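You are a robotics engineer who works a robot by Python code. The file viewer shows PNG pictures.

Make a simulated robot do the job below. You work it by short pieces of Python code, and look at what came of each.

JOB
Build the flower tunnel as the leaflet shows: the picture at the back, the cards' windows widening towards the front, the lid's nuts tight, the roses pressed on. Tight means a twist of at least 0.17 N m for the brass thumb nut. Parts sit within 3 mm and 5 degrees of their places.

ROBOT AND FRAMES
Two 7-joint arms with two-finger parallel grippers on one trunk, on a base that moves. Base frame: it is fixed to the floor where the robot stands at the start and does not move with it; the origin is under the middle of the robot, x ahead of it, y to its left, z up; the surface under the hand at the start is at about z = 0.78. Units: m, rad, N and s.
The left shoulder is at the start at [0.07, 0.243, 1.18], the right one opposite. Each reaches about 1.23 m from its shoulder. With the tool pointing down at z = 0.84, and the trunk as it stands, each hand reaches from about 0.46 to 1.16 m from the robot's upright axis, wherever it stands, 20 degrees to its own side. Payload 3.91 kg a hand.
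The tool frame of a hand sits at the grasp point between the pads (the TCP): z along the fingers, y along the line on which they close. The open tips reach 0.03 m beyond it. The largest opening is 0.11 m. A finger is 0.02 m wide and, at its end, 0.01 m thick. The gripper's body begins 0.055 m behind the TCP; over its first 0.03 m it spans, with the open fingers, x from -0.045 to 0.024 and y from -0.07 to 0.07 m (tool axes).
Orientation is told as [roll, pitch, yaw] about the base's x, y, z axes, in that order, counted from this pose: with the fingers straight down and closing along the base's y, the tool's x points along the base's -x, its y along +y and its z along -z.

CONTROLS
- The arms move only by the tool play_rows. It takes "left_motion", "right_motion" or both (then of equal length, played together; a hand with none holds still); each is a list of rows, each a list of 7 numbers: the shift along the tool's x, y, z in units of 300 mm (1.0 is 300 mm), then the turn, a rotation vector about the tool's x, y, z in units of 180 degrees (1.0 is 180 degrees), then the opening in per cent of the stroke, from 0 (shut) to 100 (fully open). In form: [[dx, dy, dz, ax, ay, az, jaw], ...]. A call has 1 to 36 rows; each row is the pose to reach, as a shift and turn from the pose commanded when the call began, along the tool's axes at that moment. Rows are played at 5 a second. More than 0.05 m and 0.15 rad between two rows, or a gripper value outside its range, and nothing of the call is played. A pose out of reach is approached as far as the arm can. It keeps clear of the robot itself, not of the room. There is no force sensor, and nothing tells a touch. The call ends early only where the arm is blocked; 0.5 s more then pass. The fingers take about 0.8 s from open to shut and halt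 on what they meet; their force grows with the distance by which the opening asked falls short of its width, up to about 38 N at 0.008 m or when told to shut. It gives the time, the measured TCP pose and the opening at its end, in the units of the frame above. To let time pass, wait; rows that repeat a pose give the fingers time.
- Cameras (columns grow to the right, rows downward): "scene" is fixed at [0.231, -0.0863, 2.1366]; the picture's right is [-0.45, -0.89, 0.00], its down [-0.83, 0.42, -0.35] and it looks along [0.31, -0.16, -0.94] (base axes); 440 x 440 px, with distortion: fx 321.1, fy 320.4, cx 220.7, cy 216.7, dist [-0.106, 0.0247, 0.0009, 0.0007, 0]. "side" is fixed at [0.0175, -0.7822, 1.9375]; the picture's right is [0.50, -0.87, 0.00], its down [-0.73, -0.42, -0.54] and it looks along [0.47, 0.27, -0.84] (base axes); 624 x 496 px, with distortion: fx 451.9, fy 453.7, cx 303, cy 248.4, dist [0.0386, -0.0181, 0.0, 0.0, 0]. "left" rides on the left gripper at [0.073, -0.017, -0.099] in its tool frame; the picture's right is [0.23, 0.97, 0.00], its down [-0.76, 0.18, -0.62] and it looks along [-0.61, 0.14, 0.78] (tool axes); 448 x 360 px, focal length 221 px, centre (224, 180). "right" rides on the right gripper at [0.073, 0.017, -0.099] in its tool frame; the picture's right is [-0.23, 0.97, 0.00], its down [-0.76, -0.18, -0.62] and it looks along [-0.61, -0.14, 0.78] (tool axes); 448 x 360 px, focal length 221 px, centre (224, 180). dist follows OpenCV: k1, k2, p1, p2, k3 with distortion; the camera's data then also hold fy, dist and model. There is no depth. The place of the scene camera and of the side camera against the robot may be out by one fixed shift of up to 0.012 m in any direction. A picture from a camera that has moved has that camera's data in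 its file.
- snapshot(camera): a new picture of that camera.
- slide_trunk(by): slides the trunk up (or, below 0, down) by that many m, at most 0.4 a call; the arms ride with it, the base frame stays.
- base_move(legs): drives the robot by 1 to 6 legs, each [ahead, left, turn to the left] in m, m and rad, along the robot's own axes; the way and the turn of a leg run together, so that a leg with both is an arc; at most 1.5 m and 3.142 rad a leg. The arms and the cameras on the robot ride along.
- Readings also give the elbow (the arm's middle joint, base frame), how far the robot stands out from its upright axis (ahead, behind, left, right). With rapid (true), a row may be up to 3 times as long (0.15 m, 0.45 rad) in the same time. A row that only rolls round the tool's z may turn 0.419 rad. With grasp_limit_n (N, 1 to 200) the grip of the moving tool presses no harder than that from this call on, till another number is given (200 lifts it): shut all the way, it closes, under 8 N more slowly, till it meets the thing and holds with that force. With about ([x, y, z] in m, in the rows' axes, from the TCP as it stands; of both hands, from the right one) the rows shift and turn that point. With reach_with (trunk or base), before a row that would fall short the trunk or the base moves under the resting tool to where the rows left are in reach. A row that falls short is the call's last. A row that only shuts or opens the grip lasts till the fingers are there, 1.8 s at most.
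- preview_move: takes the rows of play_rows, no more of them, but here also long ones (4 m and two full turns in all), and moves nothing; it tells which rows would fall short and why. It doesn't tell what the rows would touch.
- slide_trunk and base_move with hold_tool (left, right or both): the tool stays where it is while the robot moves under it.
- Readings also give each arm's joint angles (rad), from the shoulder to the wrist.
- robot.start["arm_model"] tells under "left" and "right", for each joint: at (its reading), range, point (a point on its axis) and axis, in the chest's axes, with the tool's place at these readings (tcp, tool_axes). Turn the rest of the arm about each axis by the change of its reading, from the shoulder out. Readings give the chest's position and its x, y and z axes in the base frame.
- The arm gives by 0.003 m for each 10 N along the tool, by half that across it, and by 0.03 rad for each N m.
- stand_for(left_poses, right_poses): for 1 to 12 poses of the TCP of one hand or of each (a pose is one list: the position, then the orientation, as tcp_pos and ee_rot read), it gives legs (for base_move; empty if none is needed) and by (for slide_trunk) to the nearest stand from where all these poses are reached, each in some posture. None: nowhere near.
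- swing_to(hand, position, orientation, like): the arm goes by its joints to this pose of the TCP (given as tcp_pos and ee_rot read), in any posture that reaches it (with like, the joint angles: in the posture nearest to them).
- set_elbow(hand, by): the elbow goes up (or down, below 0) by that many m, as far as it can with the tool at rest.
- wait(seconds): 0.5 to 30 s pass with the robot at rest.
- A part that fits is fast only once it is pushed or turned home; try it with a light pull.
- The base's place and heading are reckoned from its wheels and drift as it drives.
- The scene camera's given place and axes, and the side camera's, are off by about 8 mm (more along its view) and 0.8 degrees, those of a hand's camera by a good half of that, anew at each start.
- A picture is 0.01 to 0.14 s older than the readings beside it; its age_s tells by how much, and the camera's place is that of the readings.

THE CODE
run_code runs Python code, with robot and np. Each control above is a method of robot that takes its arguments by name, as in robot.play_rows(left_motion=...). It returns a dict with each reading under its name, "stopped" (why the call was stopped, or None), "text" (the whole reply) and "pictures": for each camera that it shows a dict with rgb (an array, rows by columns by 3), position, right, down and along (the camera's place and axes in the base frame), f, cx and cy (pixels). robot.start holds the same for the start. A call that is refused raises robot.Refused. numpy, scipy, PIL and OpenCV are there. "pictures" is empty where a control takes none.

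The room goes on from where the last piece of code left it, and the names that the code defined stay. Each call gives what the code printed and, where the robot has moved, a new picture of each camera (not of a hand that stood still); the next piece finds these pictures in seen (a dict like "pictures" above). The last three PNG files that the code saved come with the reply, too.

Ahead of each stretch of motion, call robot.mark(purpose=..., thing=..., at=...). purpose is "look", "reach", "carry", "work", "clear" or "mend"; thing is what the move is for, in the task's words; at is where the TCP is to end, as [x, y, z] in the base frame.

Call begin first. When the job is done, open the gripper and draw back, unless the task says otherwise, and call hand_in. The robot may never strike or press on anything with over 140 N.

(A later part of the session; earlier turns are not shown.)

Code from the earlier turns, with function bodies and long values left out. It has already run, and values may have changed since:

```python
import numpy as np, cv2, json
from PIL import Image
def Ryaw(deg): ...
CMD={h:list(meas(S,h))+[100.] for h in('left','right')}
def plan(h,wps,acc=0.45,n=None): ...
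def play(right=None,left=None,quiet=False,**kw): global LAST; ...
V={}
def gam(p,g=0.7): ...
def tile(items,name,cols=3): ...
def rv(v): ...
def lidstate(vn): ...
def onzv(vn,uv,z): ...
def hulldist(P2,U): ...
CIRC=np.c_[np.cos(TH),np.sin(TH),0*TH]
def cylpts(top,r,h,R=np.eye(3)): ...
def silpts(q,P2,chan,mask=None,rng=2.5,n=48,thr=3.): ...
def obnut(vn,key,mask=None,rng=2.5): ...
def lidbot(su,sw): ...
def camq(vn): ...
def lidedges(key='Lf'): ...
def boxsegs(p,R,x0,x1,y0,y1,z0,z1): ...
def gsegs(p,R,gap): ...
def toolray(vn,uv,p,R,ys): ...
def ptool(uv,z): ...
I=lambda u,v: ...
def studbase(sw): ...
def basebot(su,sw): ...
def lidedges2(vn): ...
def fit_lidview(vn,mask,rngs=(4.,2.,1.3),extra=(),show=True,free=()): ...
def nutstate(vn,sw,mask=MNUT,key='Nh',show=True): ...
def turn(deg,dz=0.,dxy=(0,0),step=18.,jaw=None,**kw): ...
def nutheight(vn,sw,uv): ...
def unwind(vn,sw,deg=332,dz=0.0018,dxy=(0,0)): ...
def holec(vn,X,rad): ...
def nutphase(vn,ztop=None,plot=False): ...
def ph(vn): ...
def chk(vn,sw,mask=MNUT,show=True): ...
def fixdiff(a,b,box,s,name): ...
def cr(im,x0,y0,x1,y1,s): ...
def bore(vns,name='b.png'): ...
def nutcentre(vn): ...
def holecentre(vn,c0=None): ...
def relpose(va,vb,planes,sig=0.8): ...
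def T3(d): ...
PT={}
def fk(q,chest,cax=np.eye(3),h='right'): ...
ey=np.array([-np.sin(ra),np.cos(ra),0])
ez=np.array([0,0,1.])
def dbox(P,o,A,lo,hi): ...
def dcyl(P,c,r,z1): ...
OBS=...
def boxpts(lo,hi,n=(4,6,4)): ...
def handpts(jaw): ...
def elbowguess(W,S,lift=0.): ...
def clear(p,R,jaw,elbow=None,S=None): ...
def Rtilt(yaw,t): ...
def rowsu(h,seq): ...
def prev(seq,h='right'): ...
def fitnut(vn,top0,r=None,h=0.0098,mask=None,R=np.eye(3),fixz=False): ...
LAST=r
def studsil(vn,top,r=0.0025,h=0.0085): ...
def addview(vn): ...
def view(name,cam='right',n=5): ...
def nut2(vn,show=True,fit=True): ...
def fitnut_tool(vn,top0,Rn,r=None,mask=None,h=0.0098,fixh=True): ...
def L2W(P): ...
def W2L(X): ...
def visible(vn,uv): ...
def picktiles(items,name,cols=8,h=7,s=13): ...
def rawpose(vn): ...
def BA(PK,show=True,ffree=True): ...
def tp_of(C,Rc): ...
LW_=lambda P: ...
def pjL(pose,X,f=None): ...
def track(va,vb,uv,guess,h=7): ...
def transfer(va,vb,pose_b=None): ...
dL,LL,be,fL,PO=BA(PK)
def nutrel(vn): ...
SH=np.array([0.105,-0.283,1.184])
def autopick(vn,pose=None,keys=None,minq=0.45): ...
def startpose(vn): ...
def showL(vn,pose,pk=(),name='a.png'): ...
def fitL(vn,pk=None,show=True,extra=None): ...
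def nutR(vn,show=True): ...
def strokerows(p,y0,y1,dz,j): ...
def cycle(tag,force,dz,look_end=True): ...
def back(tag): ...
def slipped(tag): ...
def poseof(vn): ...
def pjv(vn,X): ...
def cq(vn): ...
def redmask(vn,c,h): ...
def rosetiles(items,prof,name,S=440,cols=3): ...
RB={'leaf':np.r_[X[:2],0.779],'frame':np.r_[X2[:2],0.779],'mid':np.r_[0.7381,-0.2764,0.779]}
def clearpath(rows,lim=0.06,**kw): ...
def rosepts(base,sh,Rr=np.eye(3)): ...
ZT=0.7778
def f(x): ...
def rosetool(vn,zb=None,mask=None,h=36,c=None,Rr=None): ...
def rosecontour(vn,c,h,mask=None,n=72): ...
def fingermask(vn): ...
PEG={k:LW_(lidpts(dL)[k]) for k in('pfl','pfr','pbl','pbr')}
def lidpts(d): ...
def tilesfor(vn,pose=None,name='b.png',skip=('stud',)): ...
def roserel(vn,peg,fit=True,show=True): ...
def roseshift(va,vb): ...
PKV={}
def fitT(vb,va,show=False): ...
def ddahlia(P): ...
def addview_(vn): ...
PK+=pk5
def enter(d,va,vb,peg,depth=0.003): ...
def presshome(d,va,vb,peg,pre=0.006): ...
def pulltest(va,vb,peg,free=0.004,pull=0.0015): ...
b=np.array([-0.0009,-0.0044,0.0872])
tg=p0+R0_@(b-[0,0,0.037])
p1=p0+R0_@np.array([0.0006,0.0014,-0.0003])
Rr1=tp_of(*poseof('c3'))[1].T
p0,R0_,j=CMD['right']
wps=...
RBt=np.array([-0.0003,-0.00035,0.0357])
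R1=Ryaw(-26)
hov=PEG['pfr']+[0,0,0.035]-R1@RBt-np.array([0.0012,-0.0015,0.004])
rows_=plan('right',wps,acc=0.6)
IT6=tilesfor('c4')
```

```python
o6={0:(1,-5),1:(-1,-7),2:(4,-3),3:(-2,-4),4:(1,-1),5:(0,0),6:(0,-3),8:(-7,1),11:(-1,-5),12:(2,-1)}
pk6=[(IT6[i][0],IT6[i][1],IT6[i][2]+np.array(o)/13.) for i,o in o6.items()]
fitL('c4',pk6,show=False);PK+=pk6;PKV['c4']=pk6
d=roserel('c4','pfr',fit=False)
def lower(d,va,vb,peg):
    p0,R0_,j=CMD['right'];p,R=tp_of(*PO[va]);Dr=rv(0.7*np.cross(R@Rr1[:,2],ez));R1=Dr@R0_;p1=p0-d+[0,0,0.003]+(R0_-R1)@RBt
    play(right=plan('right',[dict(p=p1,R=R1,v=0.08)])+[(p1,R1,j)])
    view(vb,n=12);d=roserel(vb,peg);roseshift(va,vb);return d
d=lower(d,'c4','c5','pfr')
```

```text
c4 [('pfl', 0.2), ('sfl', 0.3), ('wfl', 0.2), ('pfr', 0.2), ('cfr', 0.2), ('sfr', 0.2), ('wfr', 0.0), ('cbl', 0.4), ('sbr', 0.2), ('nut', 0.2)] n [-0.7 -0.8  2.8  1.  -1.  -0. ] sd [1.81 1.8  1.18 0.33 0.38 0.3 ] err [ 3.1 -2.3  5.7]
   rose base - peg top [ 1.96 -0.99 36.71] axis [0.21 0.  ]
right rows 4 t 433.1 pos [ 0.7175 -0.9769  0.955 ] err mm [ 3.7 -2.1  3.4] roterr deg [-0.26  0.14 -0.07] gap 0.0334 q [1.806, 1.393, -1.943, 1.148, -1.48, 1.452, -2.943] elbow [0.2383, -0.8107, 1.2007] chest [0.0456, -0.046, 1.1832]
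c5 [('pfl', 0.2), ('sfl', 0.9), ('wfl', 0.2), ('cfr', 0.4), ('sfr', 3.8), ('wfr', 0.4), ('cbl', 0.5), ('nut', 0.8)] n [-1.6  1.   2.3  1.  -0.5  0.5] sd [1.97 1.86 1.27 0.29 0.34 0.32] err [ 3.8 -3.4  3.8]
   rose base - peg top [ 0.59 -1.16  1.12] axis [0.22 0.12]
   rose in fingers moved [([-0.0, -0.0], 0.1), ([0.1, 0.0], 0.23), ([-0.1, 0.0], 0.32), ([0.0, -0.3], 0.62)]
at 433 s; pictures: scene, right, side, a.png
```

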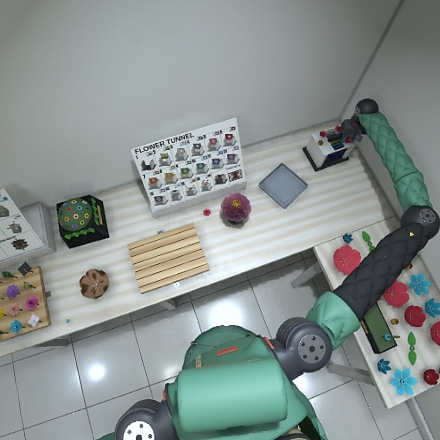

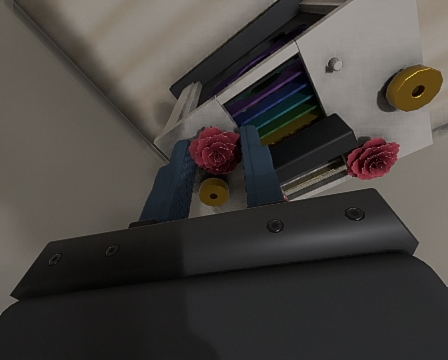

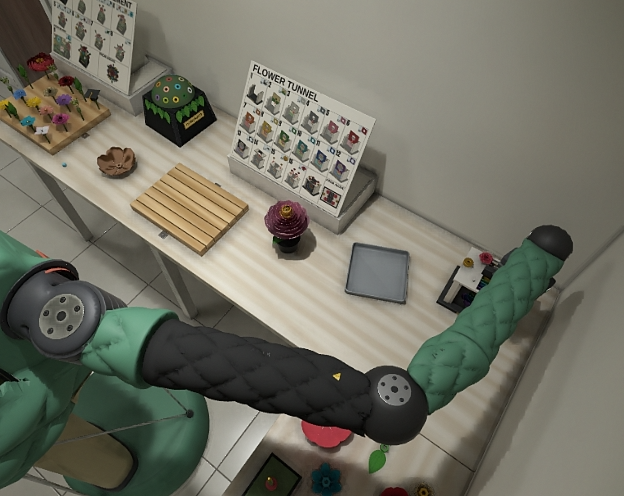

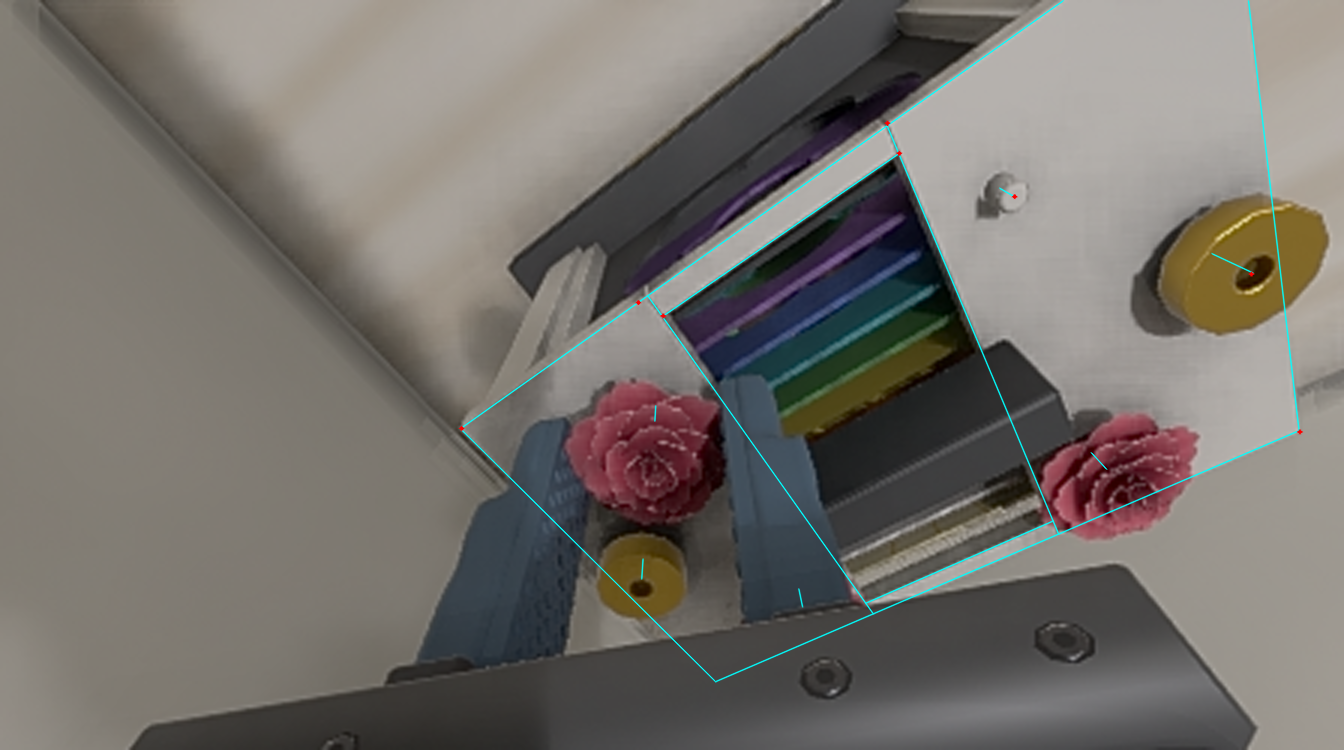

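```python
PKV['c5']=[x for x in autopick('c5',PO['c5']) if x[1]!='sfr']
robot.mark(purpose='work',thing='rose',at=list(PEG['pfr']+[0,0,0.028]))
def enter(d,va,vb,peg,depth=0.003):
    p0,R0_,j=CMD['right'];sh=np.r_[-d[:2]*0.9,0];p1=p0+sh+[0,0,-d[2]-depth];pm=p0+sh+[0,0,-min(max(d[2]-0.0012,0),0.002)]
    play(right=[(pm,R0_,j),(0.6*pm+0.4*p1,R0_,j),(p1,R0_,j),(p1,R0_,j)])
    view(vb,n=12);fitT(vb,va);d=roserel(vb,peg,fit=False);roseshift(va,vb);return d
d=enter(d,'c5','c6','pfr')
if d[2]<-0.002: d=presshome(d,'c6','c7','pfr')
```

```text
right rows 4 t 433.9 pos [ 0.7153 -0.9762  0.9517] err mm [ 2.1 -2.5  4.2] roterr deg [-0.41  0.09 -0.07] gap 0.0334 q [1.801, 1.396, -1.943, 1.155, -1.48, 1.447, -2.939] elbow [0.2371, -0.8137, 1.2] chest [0.0455, -0.0459, 1.1832]
c5 [('pfl', 0.2), ('sfl', 0.7), ('wfl', 0.1), ('wfr', 0.3), ('cbl', 0.5), ('nut', 0.7)] n [-1.4  1.2  3.6  1.  -0.7  0.6] sd [2.11 1.96 1.54 0.3  0.35 0.42] err [ 3.9 -3.5  3.9]
c6 [('pfl', 0.2), ('sfl', 1.1), ('wfl', 0.2), ('wfr', 0.2), ('cbl', 0.5), ('nut', 1.0)] n [-1.5  1.6  3.9  0.6 -1.  -0.1] sd [2.15 2.04 1.59 0.3  0.35 0.41] err [ 3.3 -3.1  4.8]
   rose base - peg top [-0.37  0.21 -2.06] axis [0.13 0.15]
   rose in fingers moved [([0.0, 0.0], 0.23), ([0.0, 0.0], 0.05), ([0.1, 0.0], 0.15), ([-0.1, -0.1], 0.34)]
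right rows 6 t 435.2 pos [ 0.7156 -0.9767  0.9446] err mm [ 2.4 -3.   8.6] roterr deg [-0.33 -0.14 -0.13] gap 0.0334 q [1.785, 1.393, -1.941, 1.15, -1.475, 1.431, -2.941] elbow [0.2375, -0.8164, 1.1999] chest [0.0454, -0.0448, 1.1845]
c6 [('pfl', 0.2), ('sfl', 1.1), ('wfl', 0.2), ('wfr', 0.2), ('nut', 0.6)] n [-0.4 -0.5  4.5  0.2 -1.3  0.2] sd [1.93 1.93 2.31 0.31 0.33 0.37] err [ 3.1 -3.2  5.2]
c7 [('pfl', 0.1), ('sfl', 1.4), ('wfl', 0.1), ('wfr', 0.2), ('nut', 0.7)] n [-0.6 -0.5  4.2  1.  -1.   0.8] sd [1.95 1.95 2.26 0.3  0.32 0.36] err [ 2.6 -3.7  9.5]
   rose base - peg top [-0.95 -0.31 -8.8 ] axis [-0.03 -0.03]
   rose in fingers moved [([0.2, -0.6], 0.61), ([-0.7, -0.6], 0.64), ([0.4, 0.2], 0.51), ([0.4, 0.3], 0.57)]
at 435 s; pictures: scene, right, side
```

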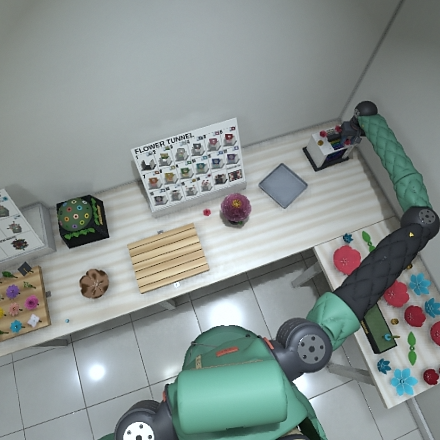

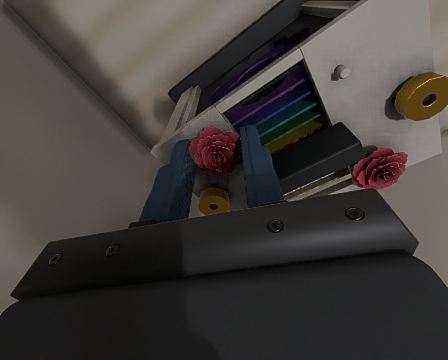

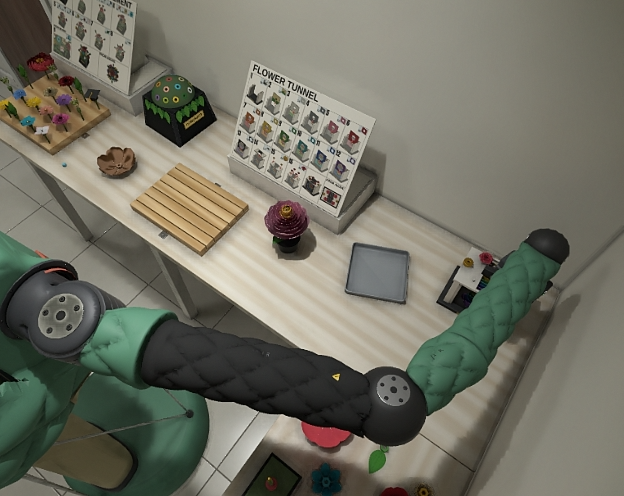

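```python
d=pulltest('c7','c8','pfr',free=0.0043,pull=0.0017)
tile([(V[v],218,148,30,8) for v in['c6','c7','c8']],'a.png',cols=3)
OBS['roseFR']=lambda P:dcyl(P,PEG['pfr'][:2],0.019,LL[3]+0.02)
# finer hand model for the tight spot
def handpts2(jaw):
    g=0.11*jaw/200
    return {'finger':np.vstack([boxpts([-.01,s*g,-.055],[.01,s*(g+.017),.006],(2,2,6)) for s in(1,-1)]+[boxpts([-.01,s*g,.006],[.01,s*(g+.01),.03],(2,2,3)) for s in(1,-1)]),
            'housing':boxpts([-.025,-.061,-.135],[.025,.061,-.055],(5,13,11)),'bump':boxpts([-.045,-.015,-.092],[-.024,.015,-.061],(2,3,4)),
            'camera':boxpts([.05,-.005,-.135],[.098,.045,-.082],(5,4,7))}
handpts=handpts2
for lift in(0.0,0.35):
  print('lift',lift)
  for yaw in(5,8,11,14,17,20):
    R=Ryaw(yaw);p=RB['mid']+[0,0,0.0375];E=elbowguess(p+[0,0,0.19],SH,lift)
    print(yaw,clearpath([(p+[0,0,s],R,42) for s in(0,0.01,0.02,0.035,0.05,0.08,0.12)],elbow=E,lim=0.035),E.round(2))
```

```text
right rows 4 t 436.1 pos [ 0.7157 -0.9767  0.9446] err mm [ 2.5 -3.   1.7] roterr deg [-0.2  -0.01 -0.07] gap 0.0334 q [1.787, 1.396, -1.937, 1.154, -1.477, 1.438, -2.939] elbow [0.2398, -0.8146, 1.1988] chest [0.0458, -0.0479, 1.1835]
c7 [('pfl', 0.1), ('sfl', 1.4), ('wfl', 0.1), ('wfr', 0.2), ('nut', 0.7)] n [-0.6 -0.5  4.2  1.  -1.   0.8] sd [1.95 1.95 2.26 0.3  0.32 0.36] err [ 2.6 -3.7  9.5]
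c8 [('pfl', 0.1), ('sfl', 1.4), ('wfl', 0.1), ('wfr', 0.2), ('nut', 0.6)] n [-0.6 -0.7  3.1  2.1 -0.9  0.7] sd [1.93 2.   2.1  0.31 0.31 0.36] err [ 2.7 -3.8  2.8]
   rose base - peg top [-0.95 -0.31 -8.8 ] axis [-0.03 -0.03]
   rose base - peg top [-0.96 -0.36 -8.57] axis [ 0.17 -0.05]
   rose in fingers moved [([0.0, 0.1], 0.5), ([-0.6, 1.2], 0.61), ([0.0, 0.0], 0.1), ([0.2, 0.0], 0.2)]
lift 0.0
5 {'leaflet': (13, 'bump', 0), 'plinth': (19, 'bump', 0), 'dahlia': (7, 'housing', 0)} [ 0.46 -0.68  1.09]
8 {'leaflet': (13, 'bump', 0), 'plinth': (19, 'bump', 0), 'dahlia': (10, 'housing', 0)} [ 0.46 -0.68  1.09]
11 {'leaflet': (13, 'bump', 0), 'plinth': (17, 'housing', 0), 'dahlia': (10, 'forearm', 0)} [ 0.46 -0.68  1.09]
14 {'leaflet': (12, 'housing', 0), 'plinth': (15, 'housing', 0), 'dahlia': (10, 'forearm', 0)} [ 0.46 -0.68  1.09]
17 {'leaflet': (10, 'housing', 0), 'plinth': (14, 'housing', 0), 'dahlia': (7, 'camera', 0)} [ 0.46 -0.68  1.09]
20 {'leaflet': (8, 'housing', 0), 'plinth': (12, 'housing', 0), 'dahlia': (2, 'camera', 0)} [ 0.46 -0.68  1.09]
lift 0.35
5 {'leaflet': (13, 'bump', 0), 'plinth': (19, 'bump', 0), 'dahlia': (7, 'housing', 0)} [ 0.5  -0.66  1.22]
8 {'leaflet': (13, 'bump', 0), 'plinth': (19, 'bump', 0), 'dahlia': (10, 'housing', 0)} [ 0.5  -0.66  1.22]
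11 {'leaflet': (13, 'bump', 0), 'plinth': (17, 'housing', 0), 'dahlia': (12, 'housing', 0)} [ 0.5  -0.66  1.22]
14 {'leaflet': (12, 'housing', 0), 'plinth': (15, 'housing', 0), 'dahlia': (12, 'camera', 0)} [ 0.5  -0.66  1.22]
17 {'leaflet': (10, 'housing', 0), 'plinth': (14, 'housing', 0), 'dahlia': (7, 'camera', 0)} [ 0.5  -0.66  1.22]
20 {'leaflet': (8, 'housing', 0), 'plinth': (12, 'housing', 0), 'dahlia': (2, 'camera', 0)} [ 0.5  -0.66  1.22]
at 436 s; pictures: scene, side, a.png
```

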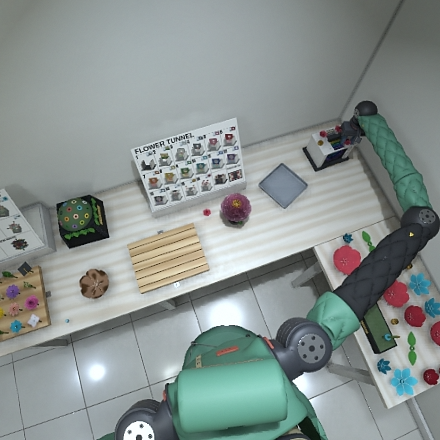

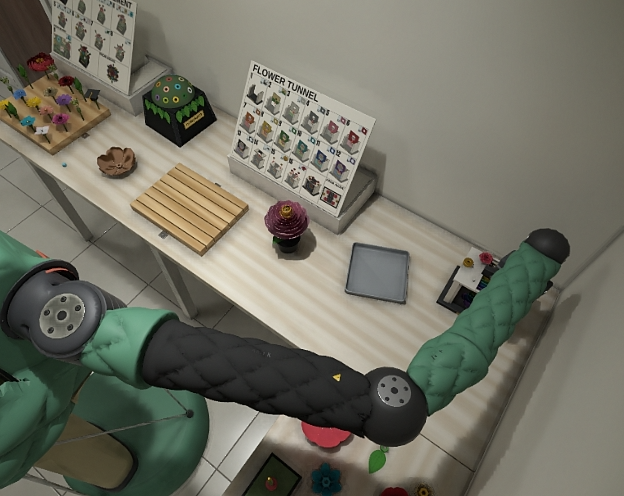

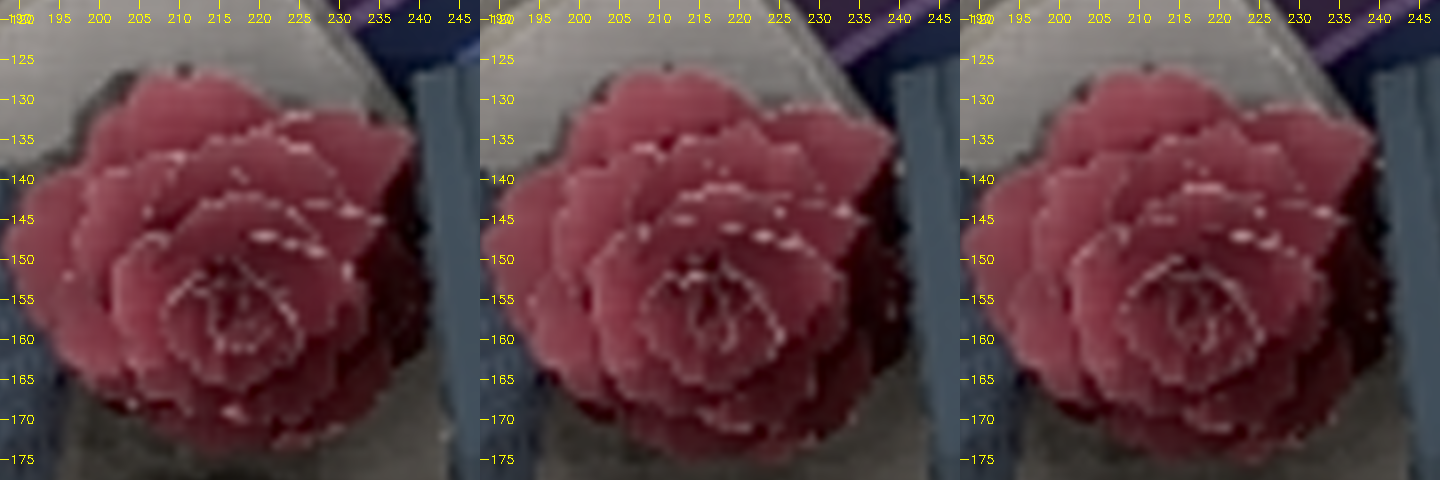

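```python
def handpts3(jaw):
    o=handpts2(jaw);r_=np.array([-0.23,0.97,0]);d_=np.array([-0.76,-0.18,-0.62]);a_=np.array([-0.61,-0.14,0.78])
    o['camera']=np.array([0.073,0.019,-0.1])+boxpts([-.023,-.023,-.025],[.023,.023,0.002],(4,4,3))@np.array([r_,d_,a_]);return o
handpts=handpts3
gM=RB['mid']+[0,0,0.0375];EM=np.array([0.004,-0.002,0.002]);hov=gM+[0,0,0.10]-EM
p0,R0_,_=CMD['right'];CMD['right'][2]=40.
wps=[dict(p=p0+[-0.003,0.002,0.06],yaw=-26,v=0.16,r=0.03),
     dict(p=[0.715,-0.70,1.04],yaw=-10,r=0.1,j=43.),
     dict(p=[0.735,-0.29,1.03],yaw=13,r=0.07),
     dict(p=hov,yaw=14,v=0.16)]
rows_=plan('right',wps,acc=0.6);CMD['right'][2]=0.
E=np.array([0.5,-0.66,1.2])
print(len(rows_),clearpath([(p+EM,R,j) for p,R,j in rows_[2:]]),clearpath([(gM,Ryaw(14),43)],elbow=E));prev(rows_+[(gM-EM,Ryaw(14),43.)])
robot.mark(purpose='clear',thing='rose',at=list(p0+[0,0,0.06]))
play(right=[(p0,R0_,40.)])
view('c9',n=12);fitT('c9','c8')
Image.fromarray(cr(gam(V['c9']),120,60,448,220,4)).save('a.png')
```

```text
21 {'leaflet': (40, 'finger', 18), 'plinth': (43, 'finger', 18), 'dahlia': (36, 'finger', 18), 'handle': (43, 'finger', 0), 'roseFR': (48, 'finger', 0)} {'leaflet': (12, 'housing', 0), 'plinth': (15, 'housing', 0), 'dahlia': (15, 'housing', 0)}
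every row is in reach
right rows 1 t 436.9 pos [ 0.7143 -0.9762  0.9455] err mm [ 1.1 -2.5  2.6] roterr deg [-0.2  -0.01 -0.07] gap 0.0444 q [1.787, 1.396, -1.937, 1.155, -1.477, 1.438, -2.939] elbow [0.2391, -0.8142, 1.1976] chest [0.0446, -0.0456, 1.1828]
c8 [('pfl', 0.1), ('sfl', 1.4), ('wfl', 0.1), ('wfr', 0.2), ('nut', 0.6)] n [-0.6 -0.7  3.1  2.1 -0.9  0.7] sd [1.93 2.   2.1  0.31 0.31 0.36] err [ 2.7 -3.8  2.8]
c9 [('pfl', 0.1), ('sfl', 1.4), ('wfl', 0.1), ('wfr', 0.3), ('nut', 0.4)] n [-1.  -0.7  3.4  2.  -1.5  1.3] sd [2.03 2.   2.04 0.31 0.33 0.37] err [ 2.1 -2.7  4.1]
at 437 s; pictures: scene, right, side, a.png
```

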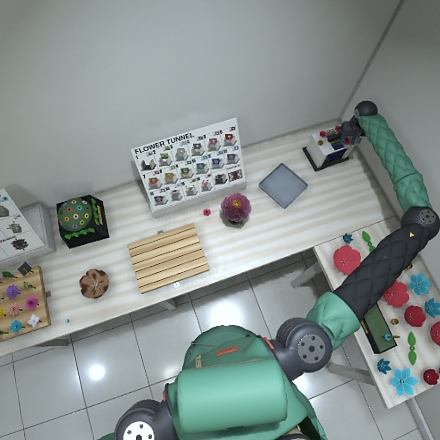

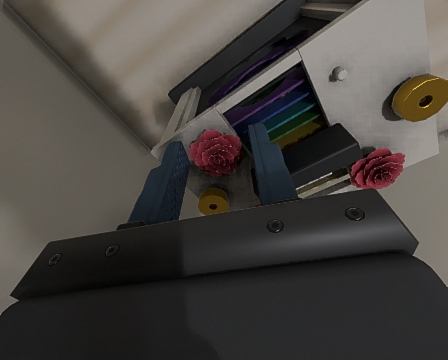

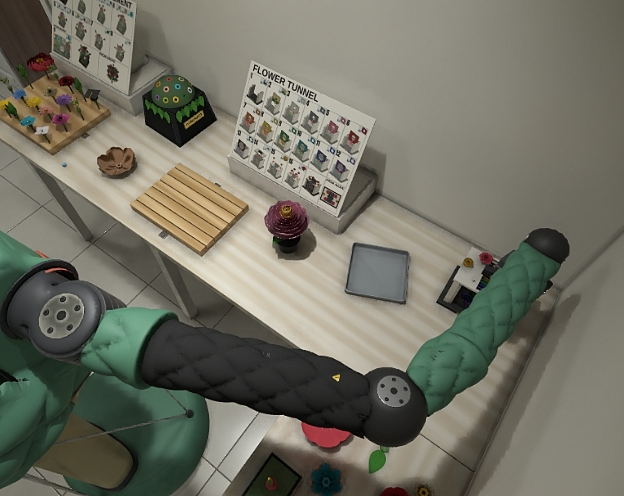

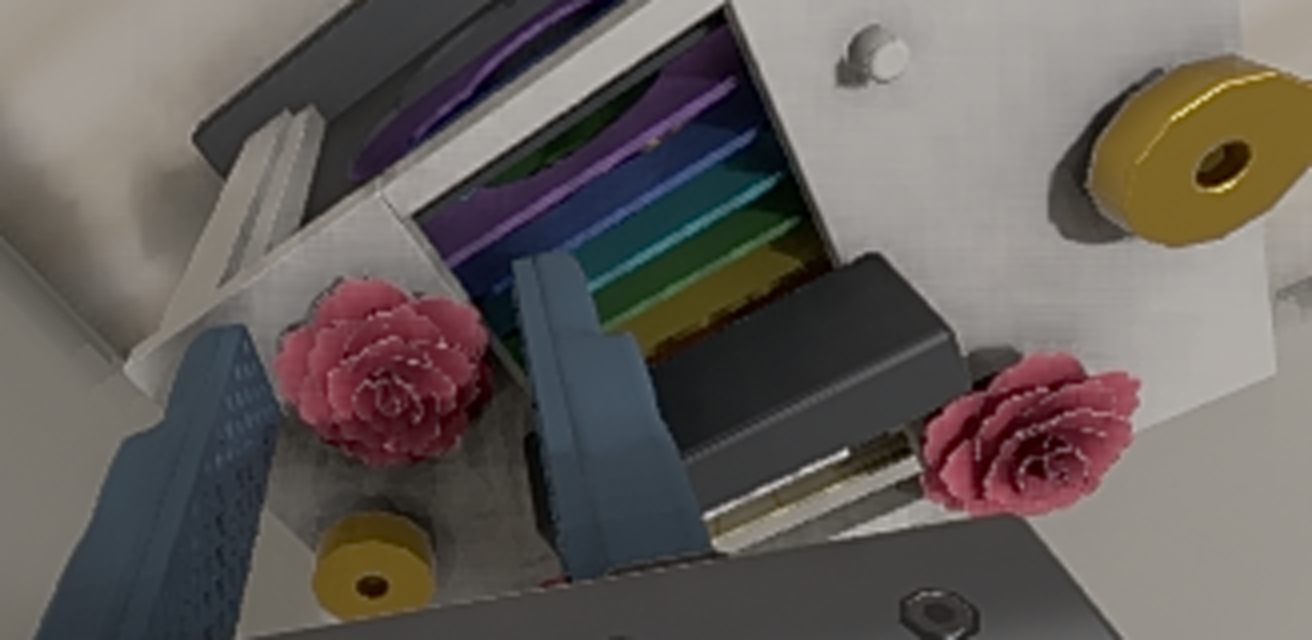

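```python
robot.mark(purpose='reach',thing='rose',at=list(gM))
play(right=rows_)
view('d1',n=12);b,bs_=rosetool('d1',h=28)
def showobs(vn,b,name='a.png'):
    # models shifted so that the rose lies where the picture shows it
    p,R=tp_of(*poseof(vn));sh=p+R@b-RB['mid'];sh[2]=0;im=cr(gam(V[vn]),0,0,448,260,3);C,Rc=poseof(vn)
    def poly(X,col,closed=False):
        X=X+sh;X=X[(X-C)@Rc[2]>0.02]
        if len(X)>1: cv2.polylines(im,[((pjv(vn,X)+.5)*3-.5).astype(np.int32)],closed,col,1,cv2.LINE_AA)
    poly(PT['dring']+CIRC*0.0625,(0,255,255),True);poly(PT['dtop']+CIRC*0.012,(0,255,0),True);poly(np.r_[PT['dring'][:2],ZT]+CIRC*0.027,(0,255,0),True)
    for k in('pb','pt','lb'): poly(np.linspace(PT[k]-0.05*ey,PT[k]-0.44*ey,30),(255,255,0))
    Image.fromarray(im).save(name);return sh
sh=showobs('d1',b);print('shift of models',sh*1e3,'true-cmd by rose',(tp_of(*poseof('d1'))[0]-sh-CMD['right'][0])*1e3)
E=np.array(LAST['right_elbow']);print(E,clearpath([(gM,Ryaw(14),43)],elbow=E-[0,0,0.05]))
```

```text
right rows 21 t 442.2 pos [ 0.7382 -0.2758  0.9176] err mm [ 4.2 -1.6  4.3] roterr deg [-0.24 -0.24 -0.19] gap 0.0474 q [1.742, 0.897, -1.927, 2.0, -1.573, 1.323, -2.299] elbow [0.4729, -0.6905, 1.2348] chest [0.0481, -0.0423, 1.1831]
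d1 n 72 base in tool [  0.6   -1.23 139.71] mean -0.40 sd 0.75 | by size [ -1.07  -1.79 145.31]
shift of models [-2.838  -1.7245  0.    ] true-cmd by rose [ 4.2472 -0.4359  4.2125]
[ 0.4729 -0.6905  1.2348] {'leaflet': (12, 'housing', 0), 'plinth': (15, 'housing', 0), 'dahlia': (15, 'housing', 0)}
at 442 s; pictures: scene, right, side, b.png, a.png
```

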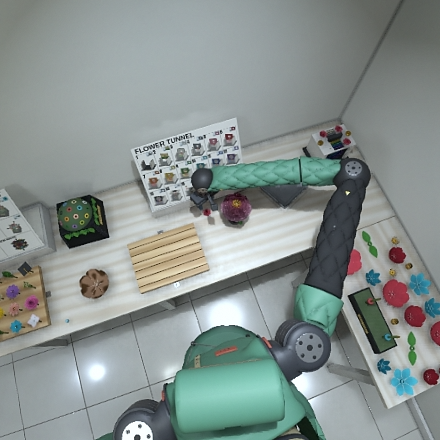

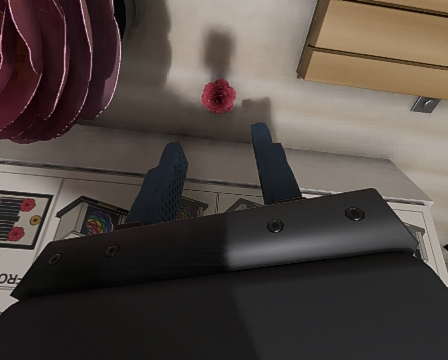

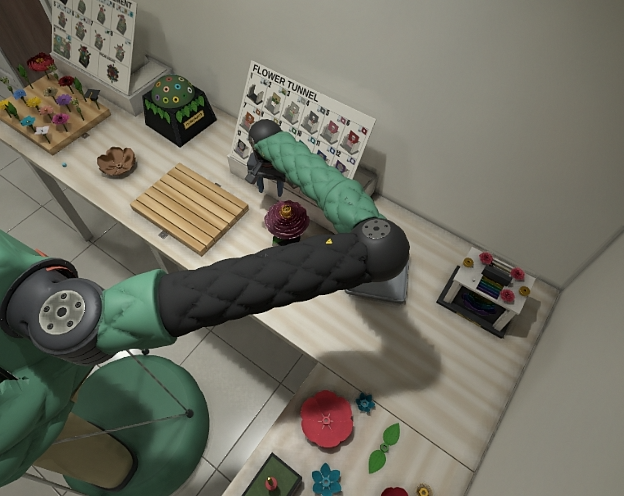

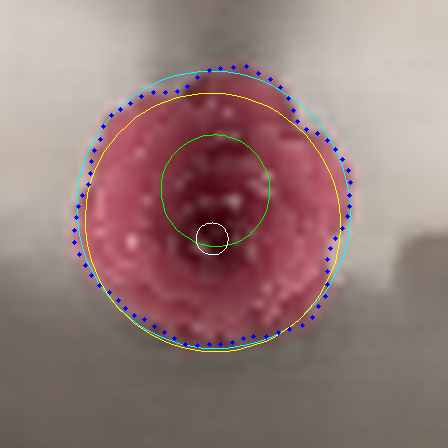

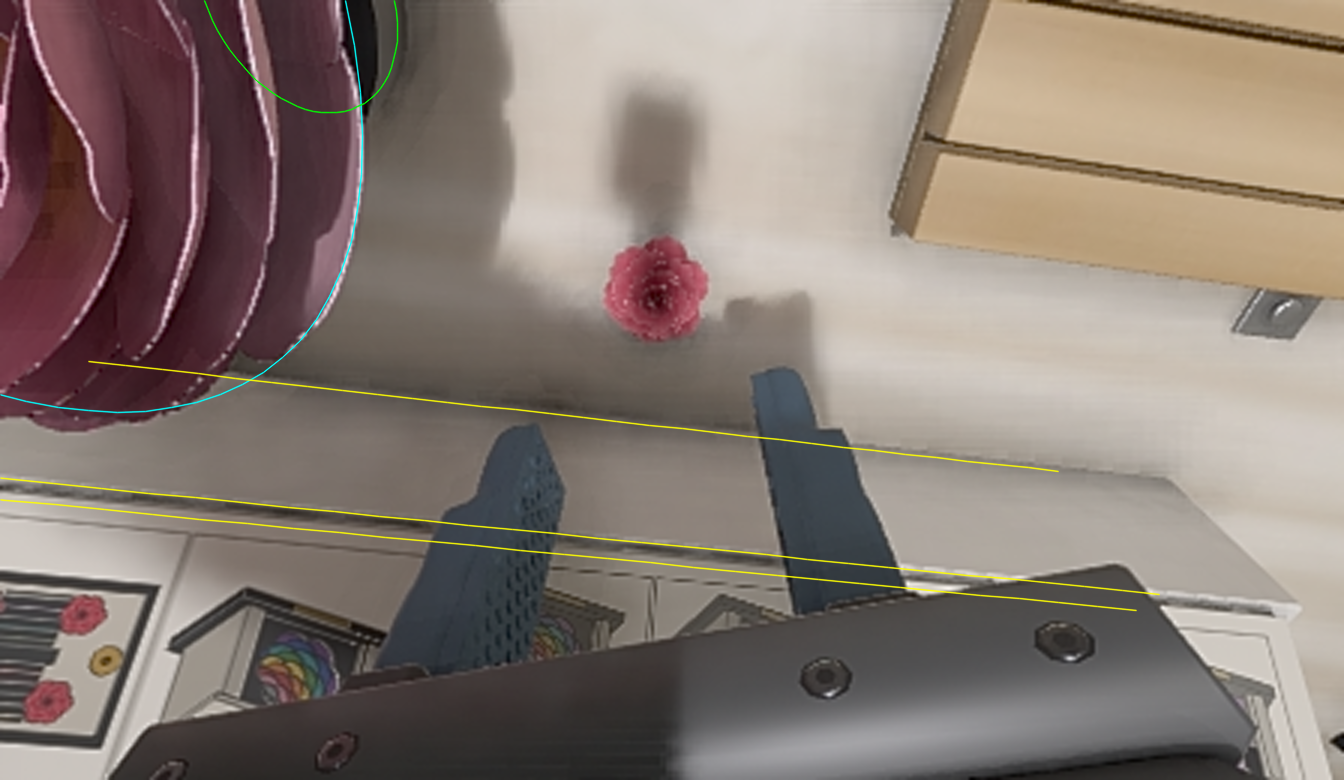

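```python
p0,R0_,j=CMD['right'];tg=p0+R0_@(np.array([0.0012,-0.0006,0.1397])-[0,0,0.040])
play(right=plan('right',[dict(p=tg,v=0.08)]))
view('d2',n=12);b2,bs2=rosetool('d2');sh=showobs('d2',b2);print(sh*1e3)
view('side10','side',6);tile([(V['side9'],280,205,50,7),(V['side10'],280,205,50,7)],'c.png',cols=2)
```

```text
right rows 7 t 444.1 pos [ 0.7381 -0.2769  0.8143] err mm [ 5.1 -1.8  0.7] roterr deg [-0.26 -0.12 -0.19] gap 0.0474 q [1.625, 0.866, -1.984, 1.953, -1.689, 1.21, -2.281] elbow [0.4864, -0.6731, 1.1919] chest [0.0482, -0.0423, 1.1827]
d2 n 72 base in tool [-0.9  -0.38 36.62] mean -0.63 sd 1.01 | by size [-2.68 -0.95 39.98]
[-2.7127 -0.3044  0.    ]
at 444 s; pictures: scene, right, side, b.png, a.png, c.png
```

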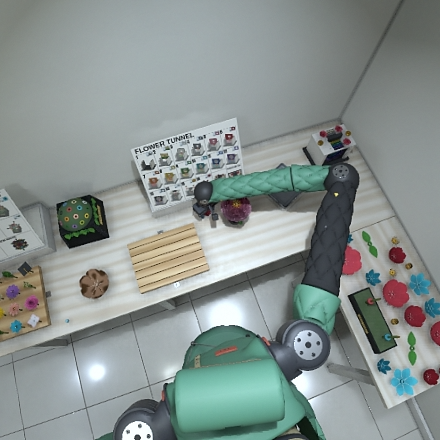

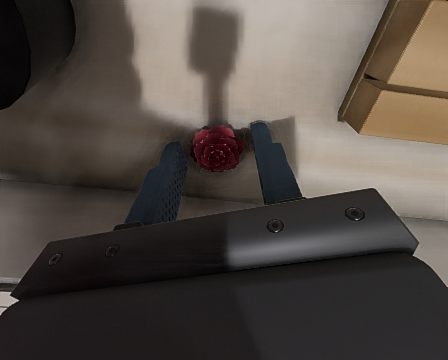

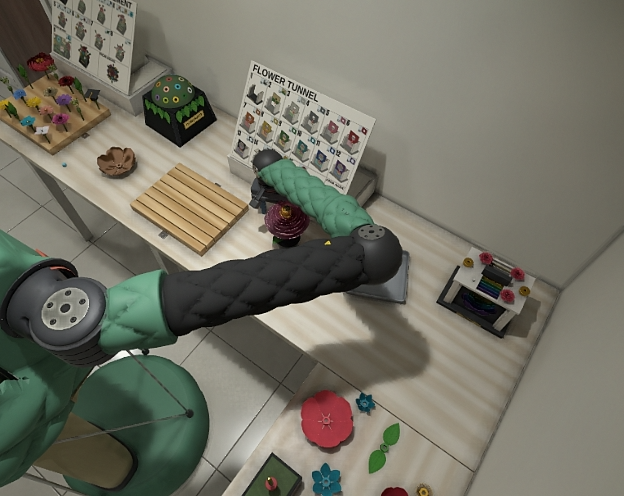

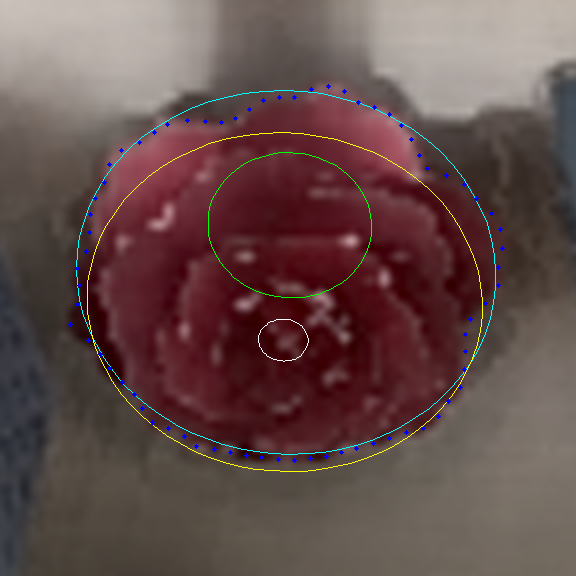

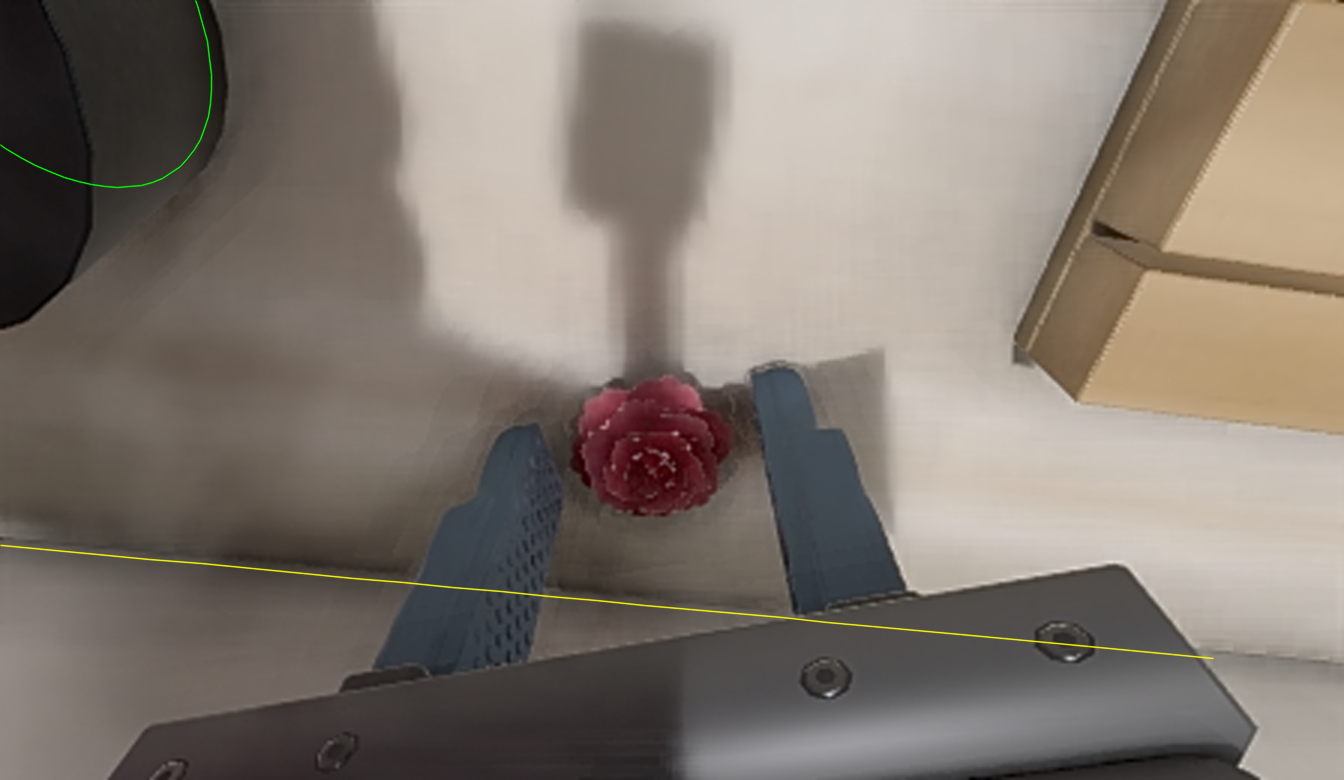

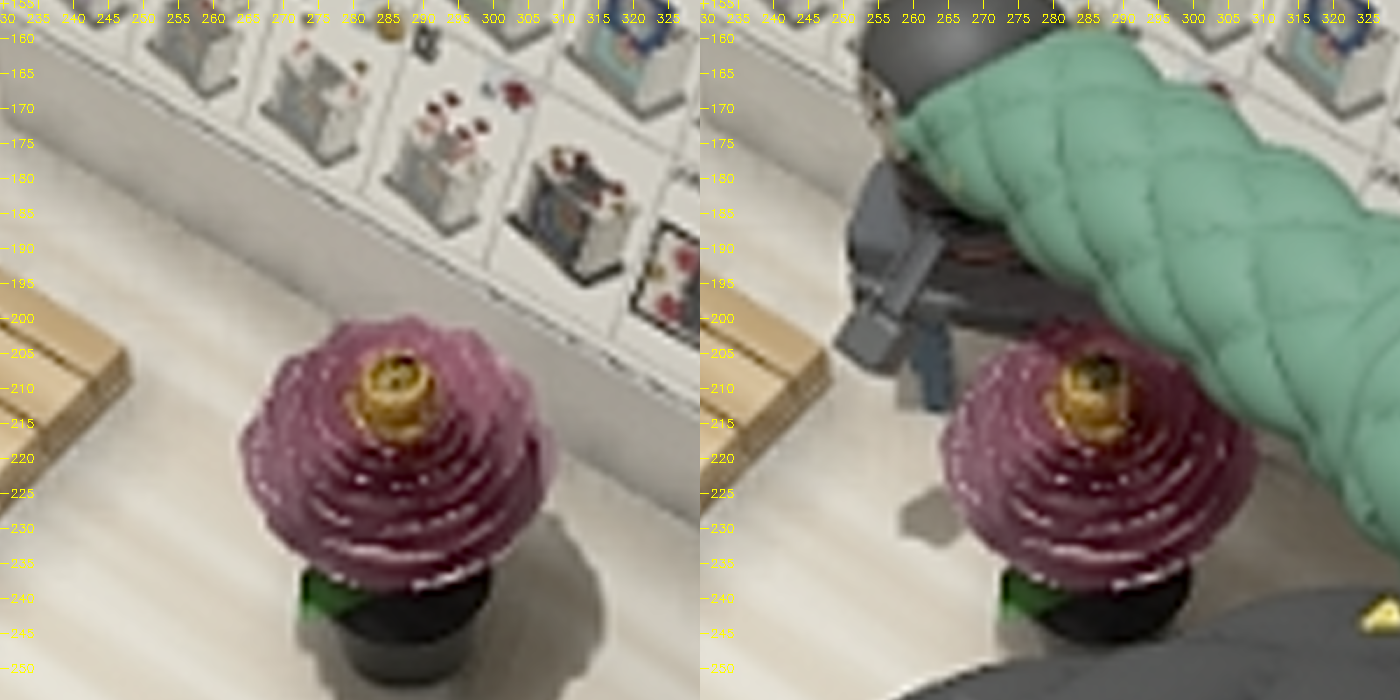

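```python
p0,R0_,j=CMD['right']
play(right=[(p0,R0_,0.)],grasp_limit_n=20)
view('d3',n=12);Rr1=tp_of(*poseof('d3'))[1].T
b3,_=rosetool('d3',mask=fingermask('d3'))
tile([(V[v],218,148,36,8) for v in['c3','d3']],'a.png',cols=2)
for yw in(-13,-17):
    R1=Ryaw(yw);hov=PEG['pfl']+[0,0,0.035]-R1@RBt-np.array([0.003,-0.002,0.005])
    wps=[dict(p=p0+[0,0.001,0.11],v=0.13),dict(p=p0+[0,0.0,0.22],yaw=13,r=0.07),dict(p=[0.722,-0.68,1.03],yaw=-6,r=0.1),dict(p=hov,R=R1)]
    rows_=plan('right',wps,acc=0.6);print(yw,len(rows_),clearpath([(p+[0.004,-0.001,-0.003],R,30) for p,R,_ in rows_[3:]],elbow=[0.45,-0.69,1.2]));prev(rows_+[(hov-[0,0,0.049],R1,0.)])
print([r_[0].round(3) for r_ in rows_])
```

```text
right rows 1 t 445.2 pos [ 0.7377 -0.2766  0.8158] err mm [ 4.7 -1.5  2.2] roterr deg [-0.31  0.04 -0.25] gap 0.0356 q [1.63, 0.862, -1.995, 1.95, -1.686, 1.206, -2.279] elbow [0.4884, -0.6737, 1.1921] chest [0.0476, -0.0426, 1.1852]
d3 n 55 base in tool [-0.91 -0.34 38.83] mean -0.62 sd 0.95 | by size [-2.73 -0.88 42.3 ]
-13 21 {'leaflet': (38, 'finger', 0), 'plinth': (40, 'finger', 0), 'dahlia': (36, 'housing', 0), 'frame': (41, 'finger', 17), 'handle': (26, 'finger', 17), 'nutL': (30, 'finger', 17), 'roseBL': (49, 'finger', 17), 'roseFR': (44, 'finger', 17)}
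every row is in reach
-17 21 {'leaflet': (38, 'finger', 0), 'plinth': (40, 'finger', 0), 'dahlia': (36, 'housing', 0), 'frame': (41, 'finger', 17), 'handle': (27, 'finger', 17), 'nutL': (30, 'finger', 17), 'roseBL': (48, 'finger', 17), 'roseFR': (44, 'finger', 17)}
every row is in reach
[array([ 0.733, -0.275,  0.827]), array([ 0.733, -0.275,  0.853]), array([ 0.733, -0.274,  0.879]), array([ 0.733, -0.274,  0.904]), array([ 0.733, -0.274,  0.931]), array([ 0.733, -0.275,  0.973]), array([ 0.733, -0.292,  1.015]), array([ 0.731, -0.334,  1.033]), array([ 0.73 , -0.38 ,  1.033]), array([ 0.729, -0.427,  1.032]), array([ 0.728, -0.473,  1.032]), array([ 0.726, -0.519,  1.031]), array([ 0.725, -0.566,  1.031]), array([ 0.724, -0.612,  1.03 ]), array([ 0.723, -0.659,  1.027]), array([ 0.722, -0.705,  1.022]), array([ 0.722, -0.751,  1.014]), array([ 0.721, -0.796,  1.005]), array([ 0.721, -0.842,  0.995]), array([ 0.721, -0.878,  0.987]), array([ 0.721, -0.891,  0.984])]
at 445 s; pictures: scene, right, side, b.png, a.png
```

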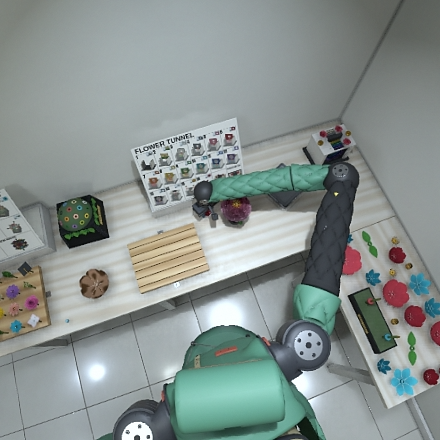

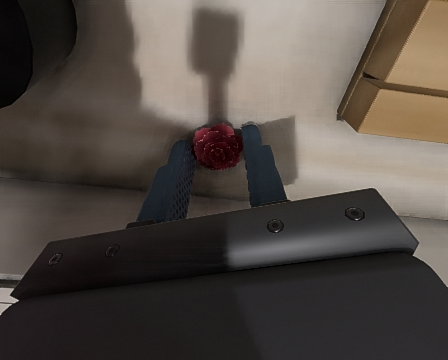

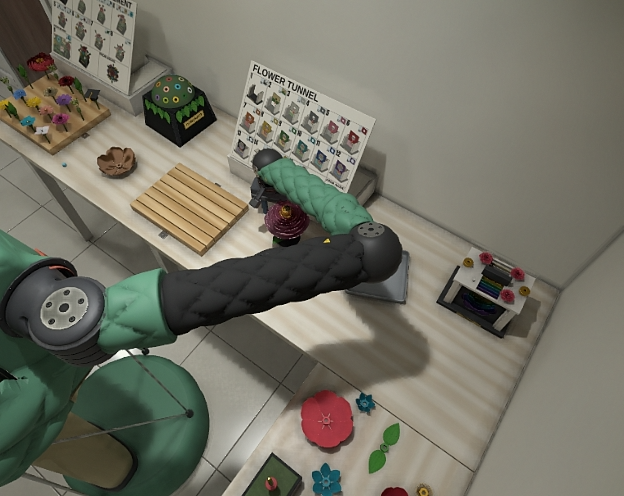

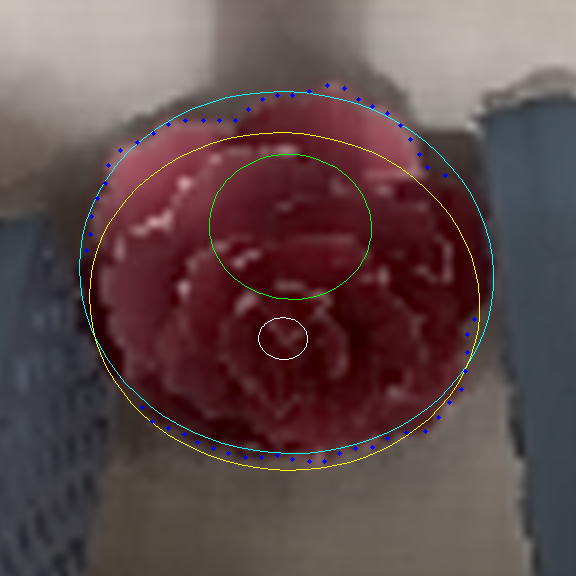

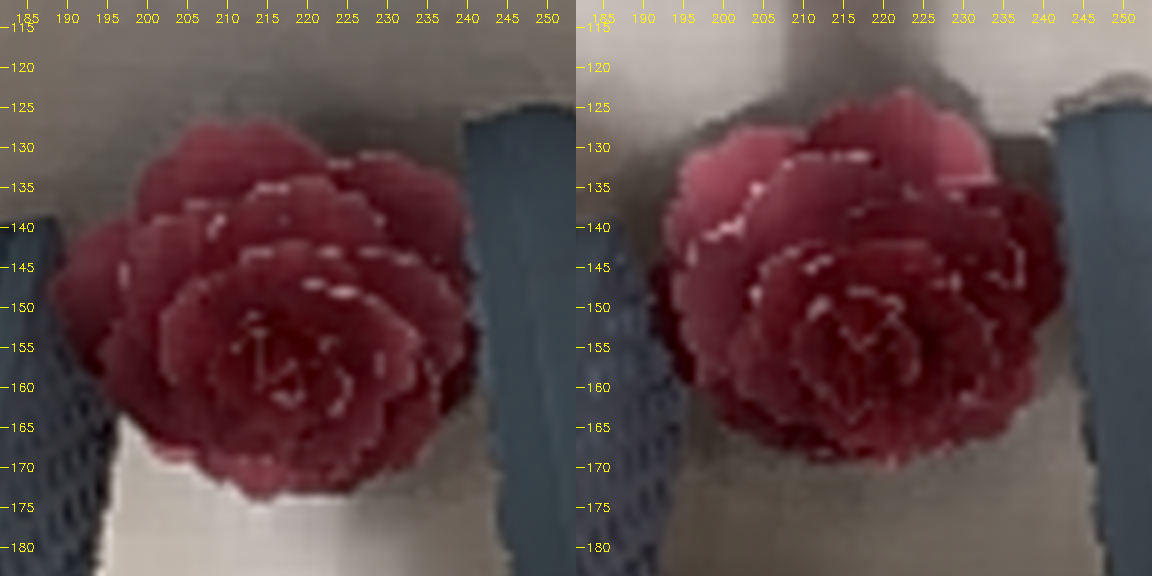

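```python
RBt=np.array([-0.0004,-0.00035,0.038])
R1=Ryaw(-18);hov=PEG['pfl']+[0,0,0.035]-R1@RBt-np.array([0.003,-0.002,0.005]);wps[-1]=dict(p=hov,R=R1)
rows_=plan('right',wps,acc=0.6)
robot.mark(purpose='carry',thing='rose',at=list(PEG['pfl']+[0,0,0.030]))
play(right=rows_)
view('d4',n=12);p,R=fitL('d4');roseshift('d3','d4');IT7=tilesfor('d4')
tile([(V[v],218,148,36,8) for v in['d3','d4']],'c.png',cols=2)
```

```text
right rows 21 t 450.5 pos [ 0.7218 -0.8922  0.9906] err mm [ 1.1 -0.9  4. ] roterr deg [-0.23 -0.35  0.07] gap 0.0356 q [1.908, 1.426, -1.96, 1.363, -1.515, 1.517, -2.901] elbow [0.221, -0.8189, 1.204] chest [0.0446, -0.0461, 1.1803]
d4 [('cfl', 0.9), ('wfl', 0.5), ('nut', 0.5), ('nutR', 0.4)] n [-1.  -0.4 -0.3  1.2 -0.5  0.3] sd [1.96 1.95 1.92 0.46 0.44 0.55] err [ 2.4 -1.4  3.9]
   rose in fingers moved [([0.3, 0.1], 0.72), ([3.5, -0.5], 0.59), ([-2.3, -5.6], 0.62), ([0.7, 8.7], 0.71)]
[(0, 'pfl'), (1, 'cfl'), (2, 'sfl'), (3, 'wfl'), (4, 'pfr'), (5, 'cfr'), (6, 'sfr'), (7, 'wfr'), (8, 'cbl'), (9, 'nutR')]
at 451 s; pictures: scene, right, side, a.png, b.png, c.png
```

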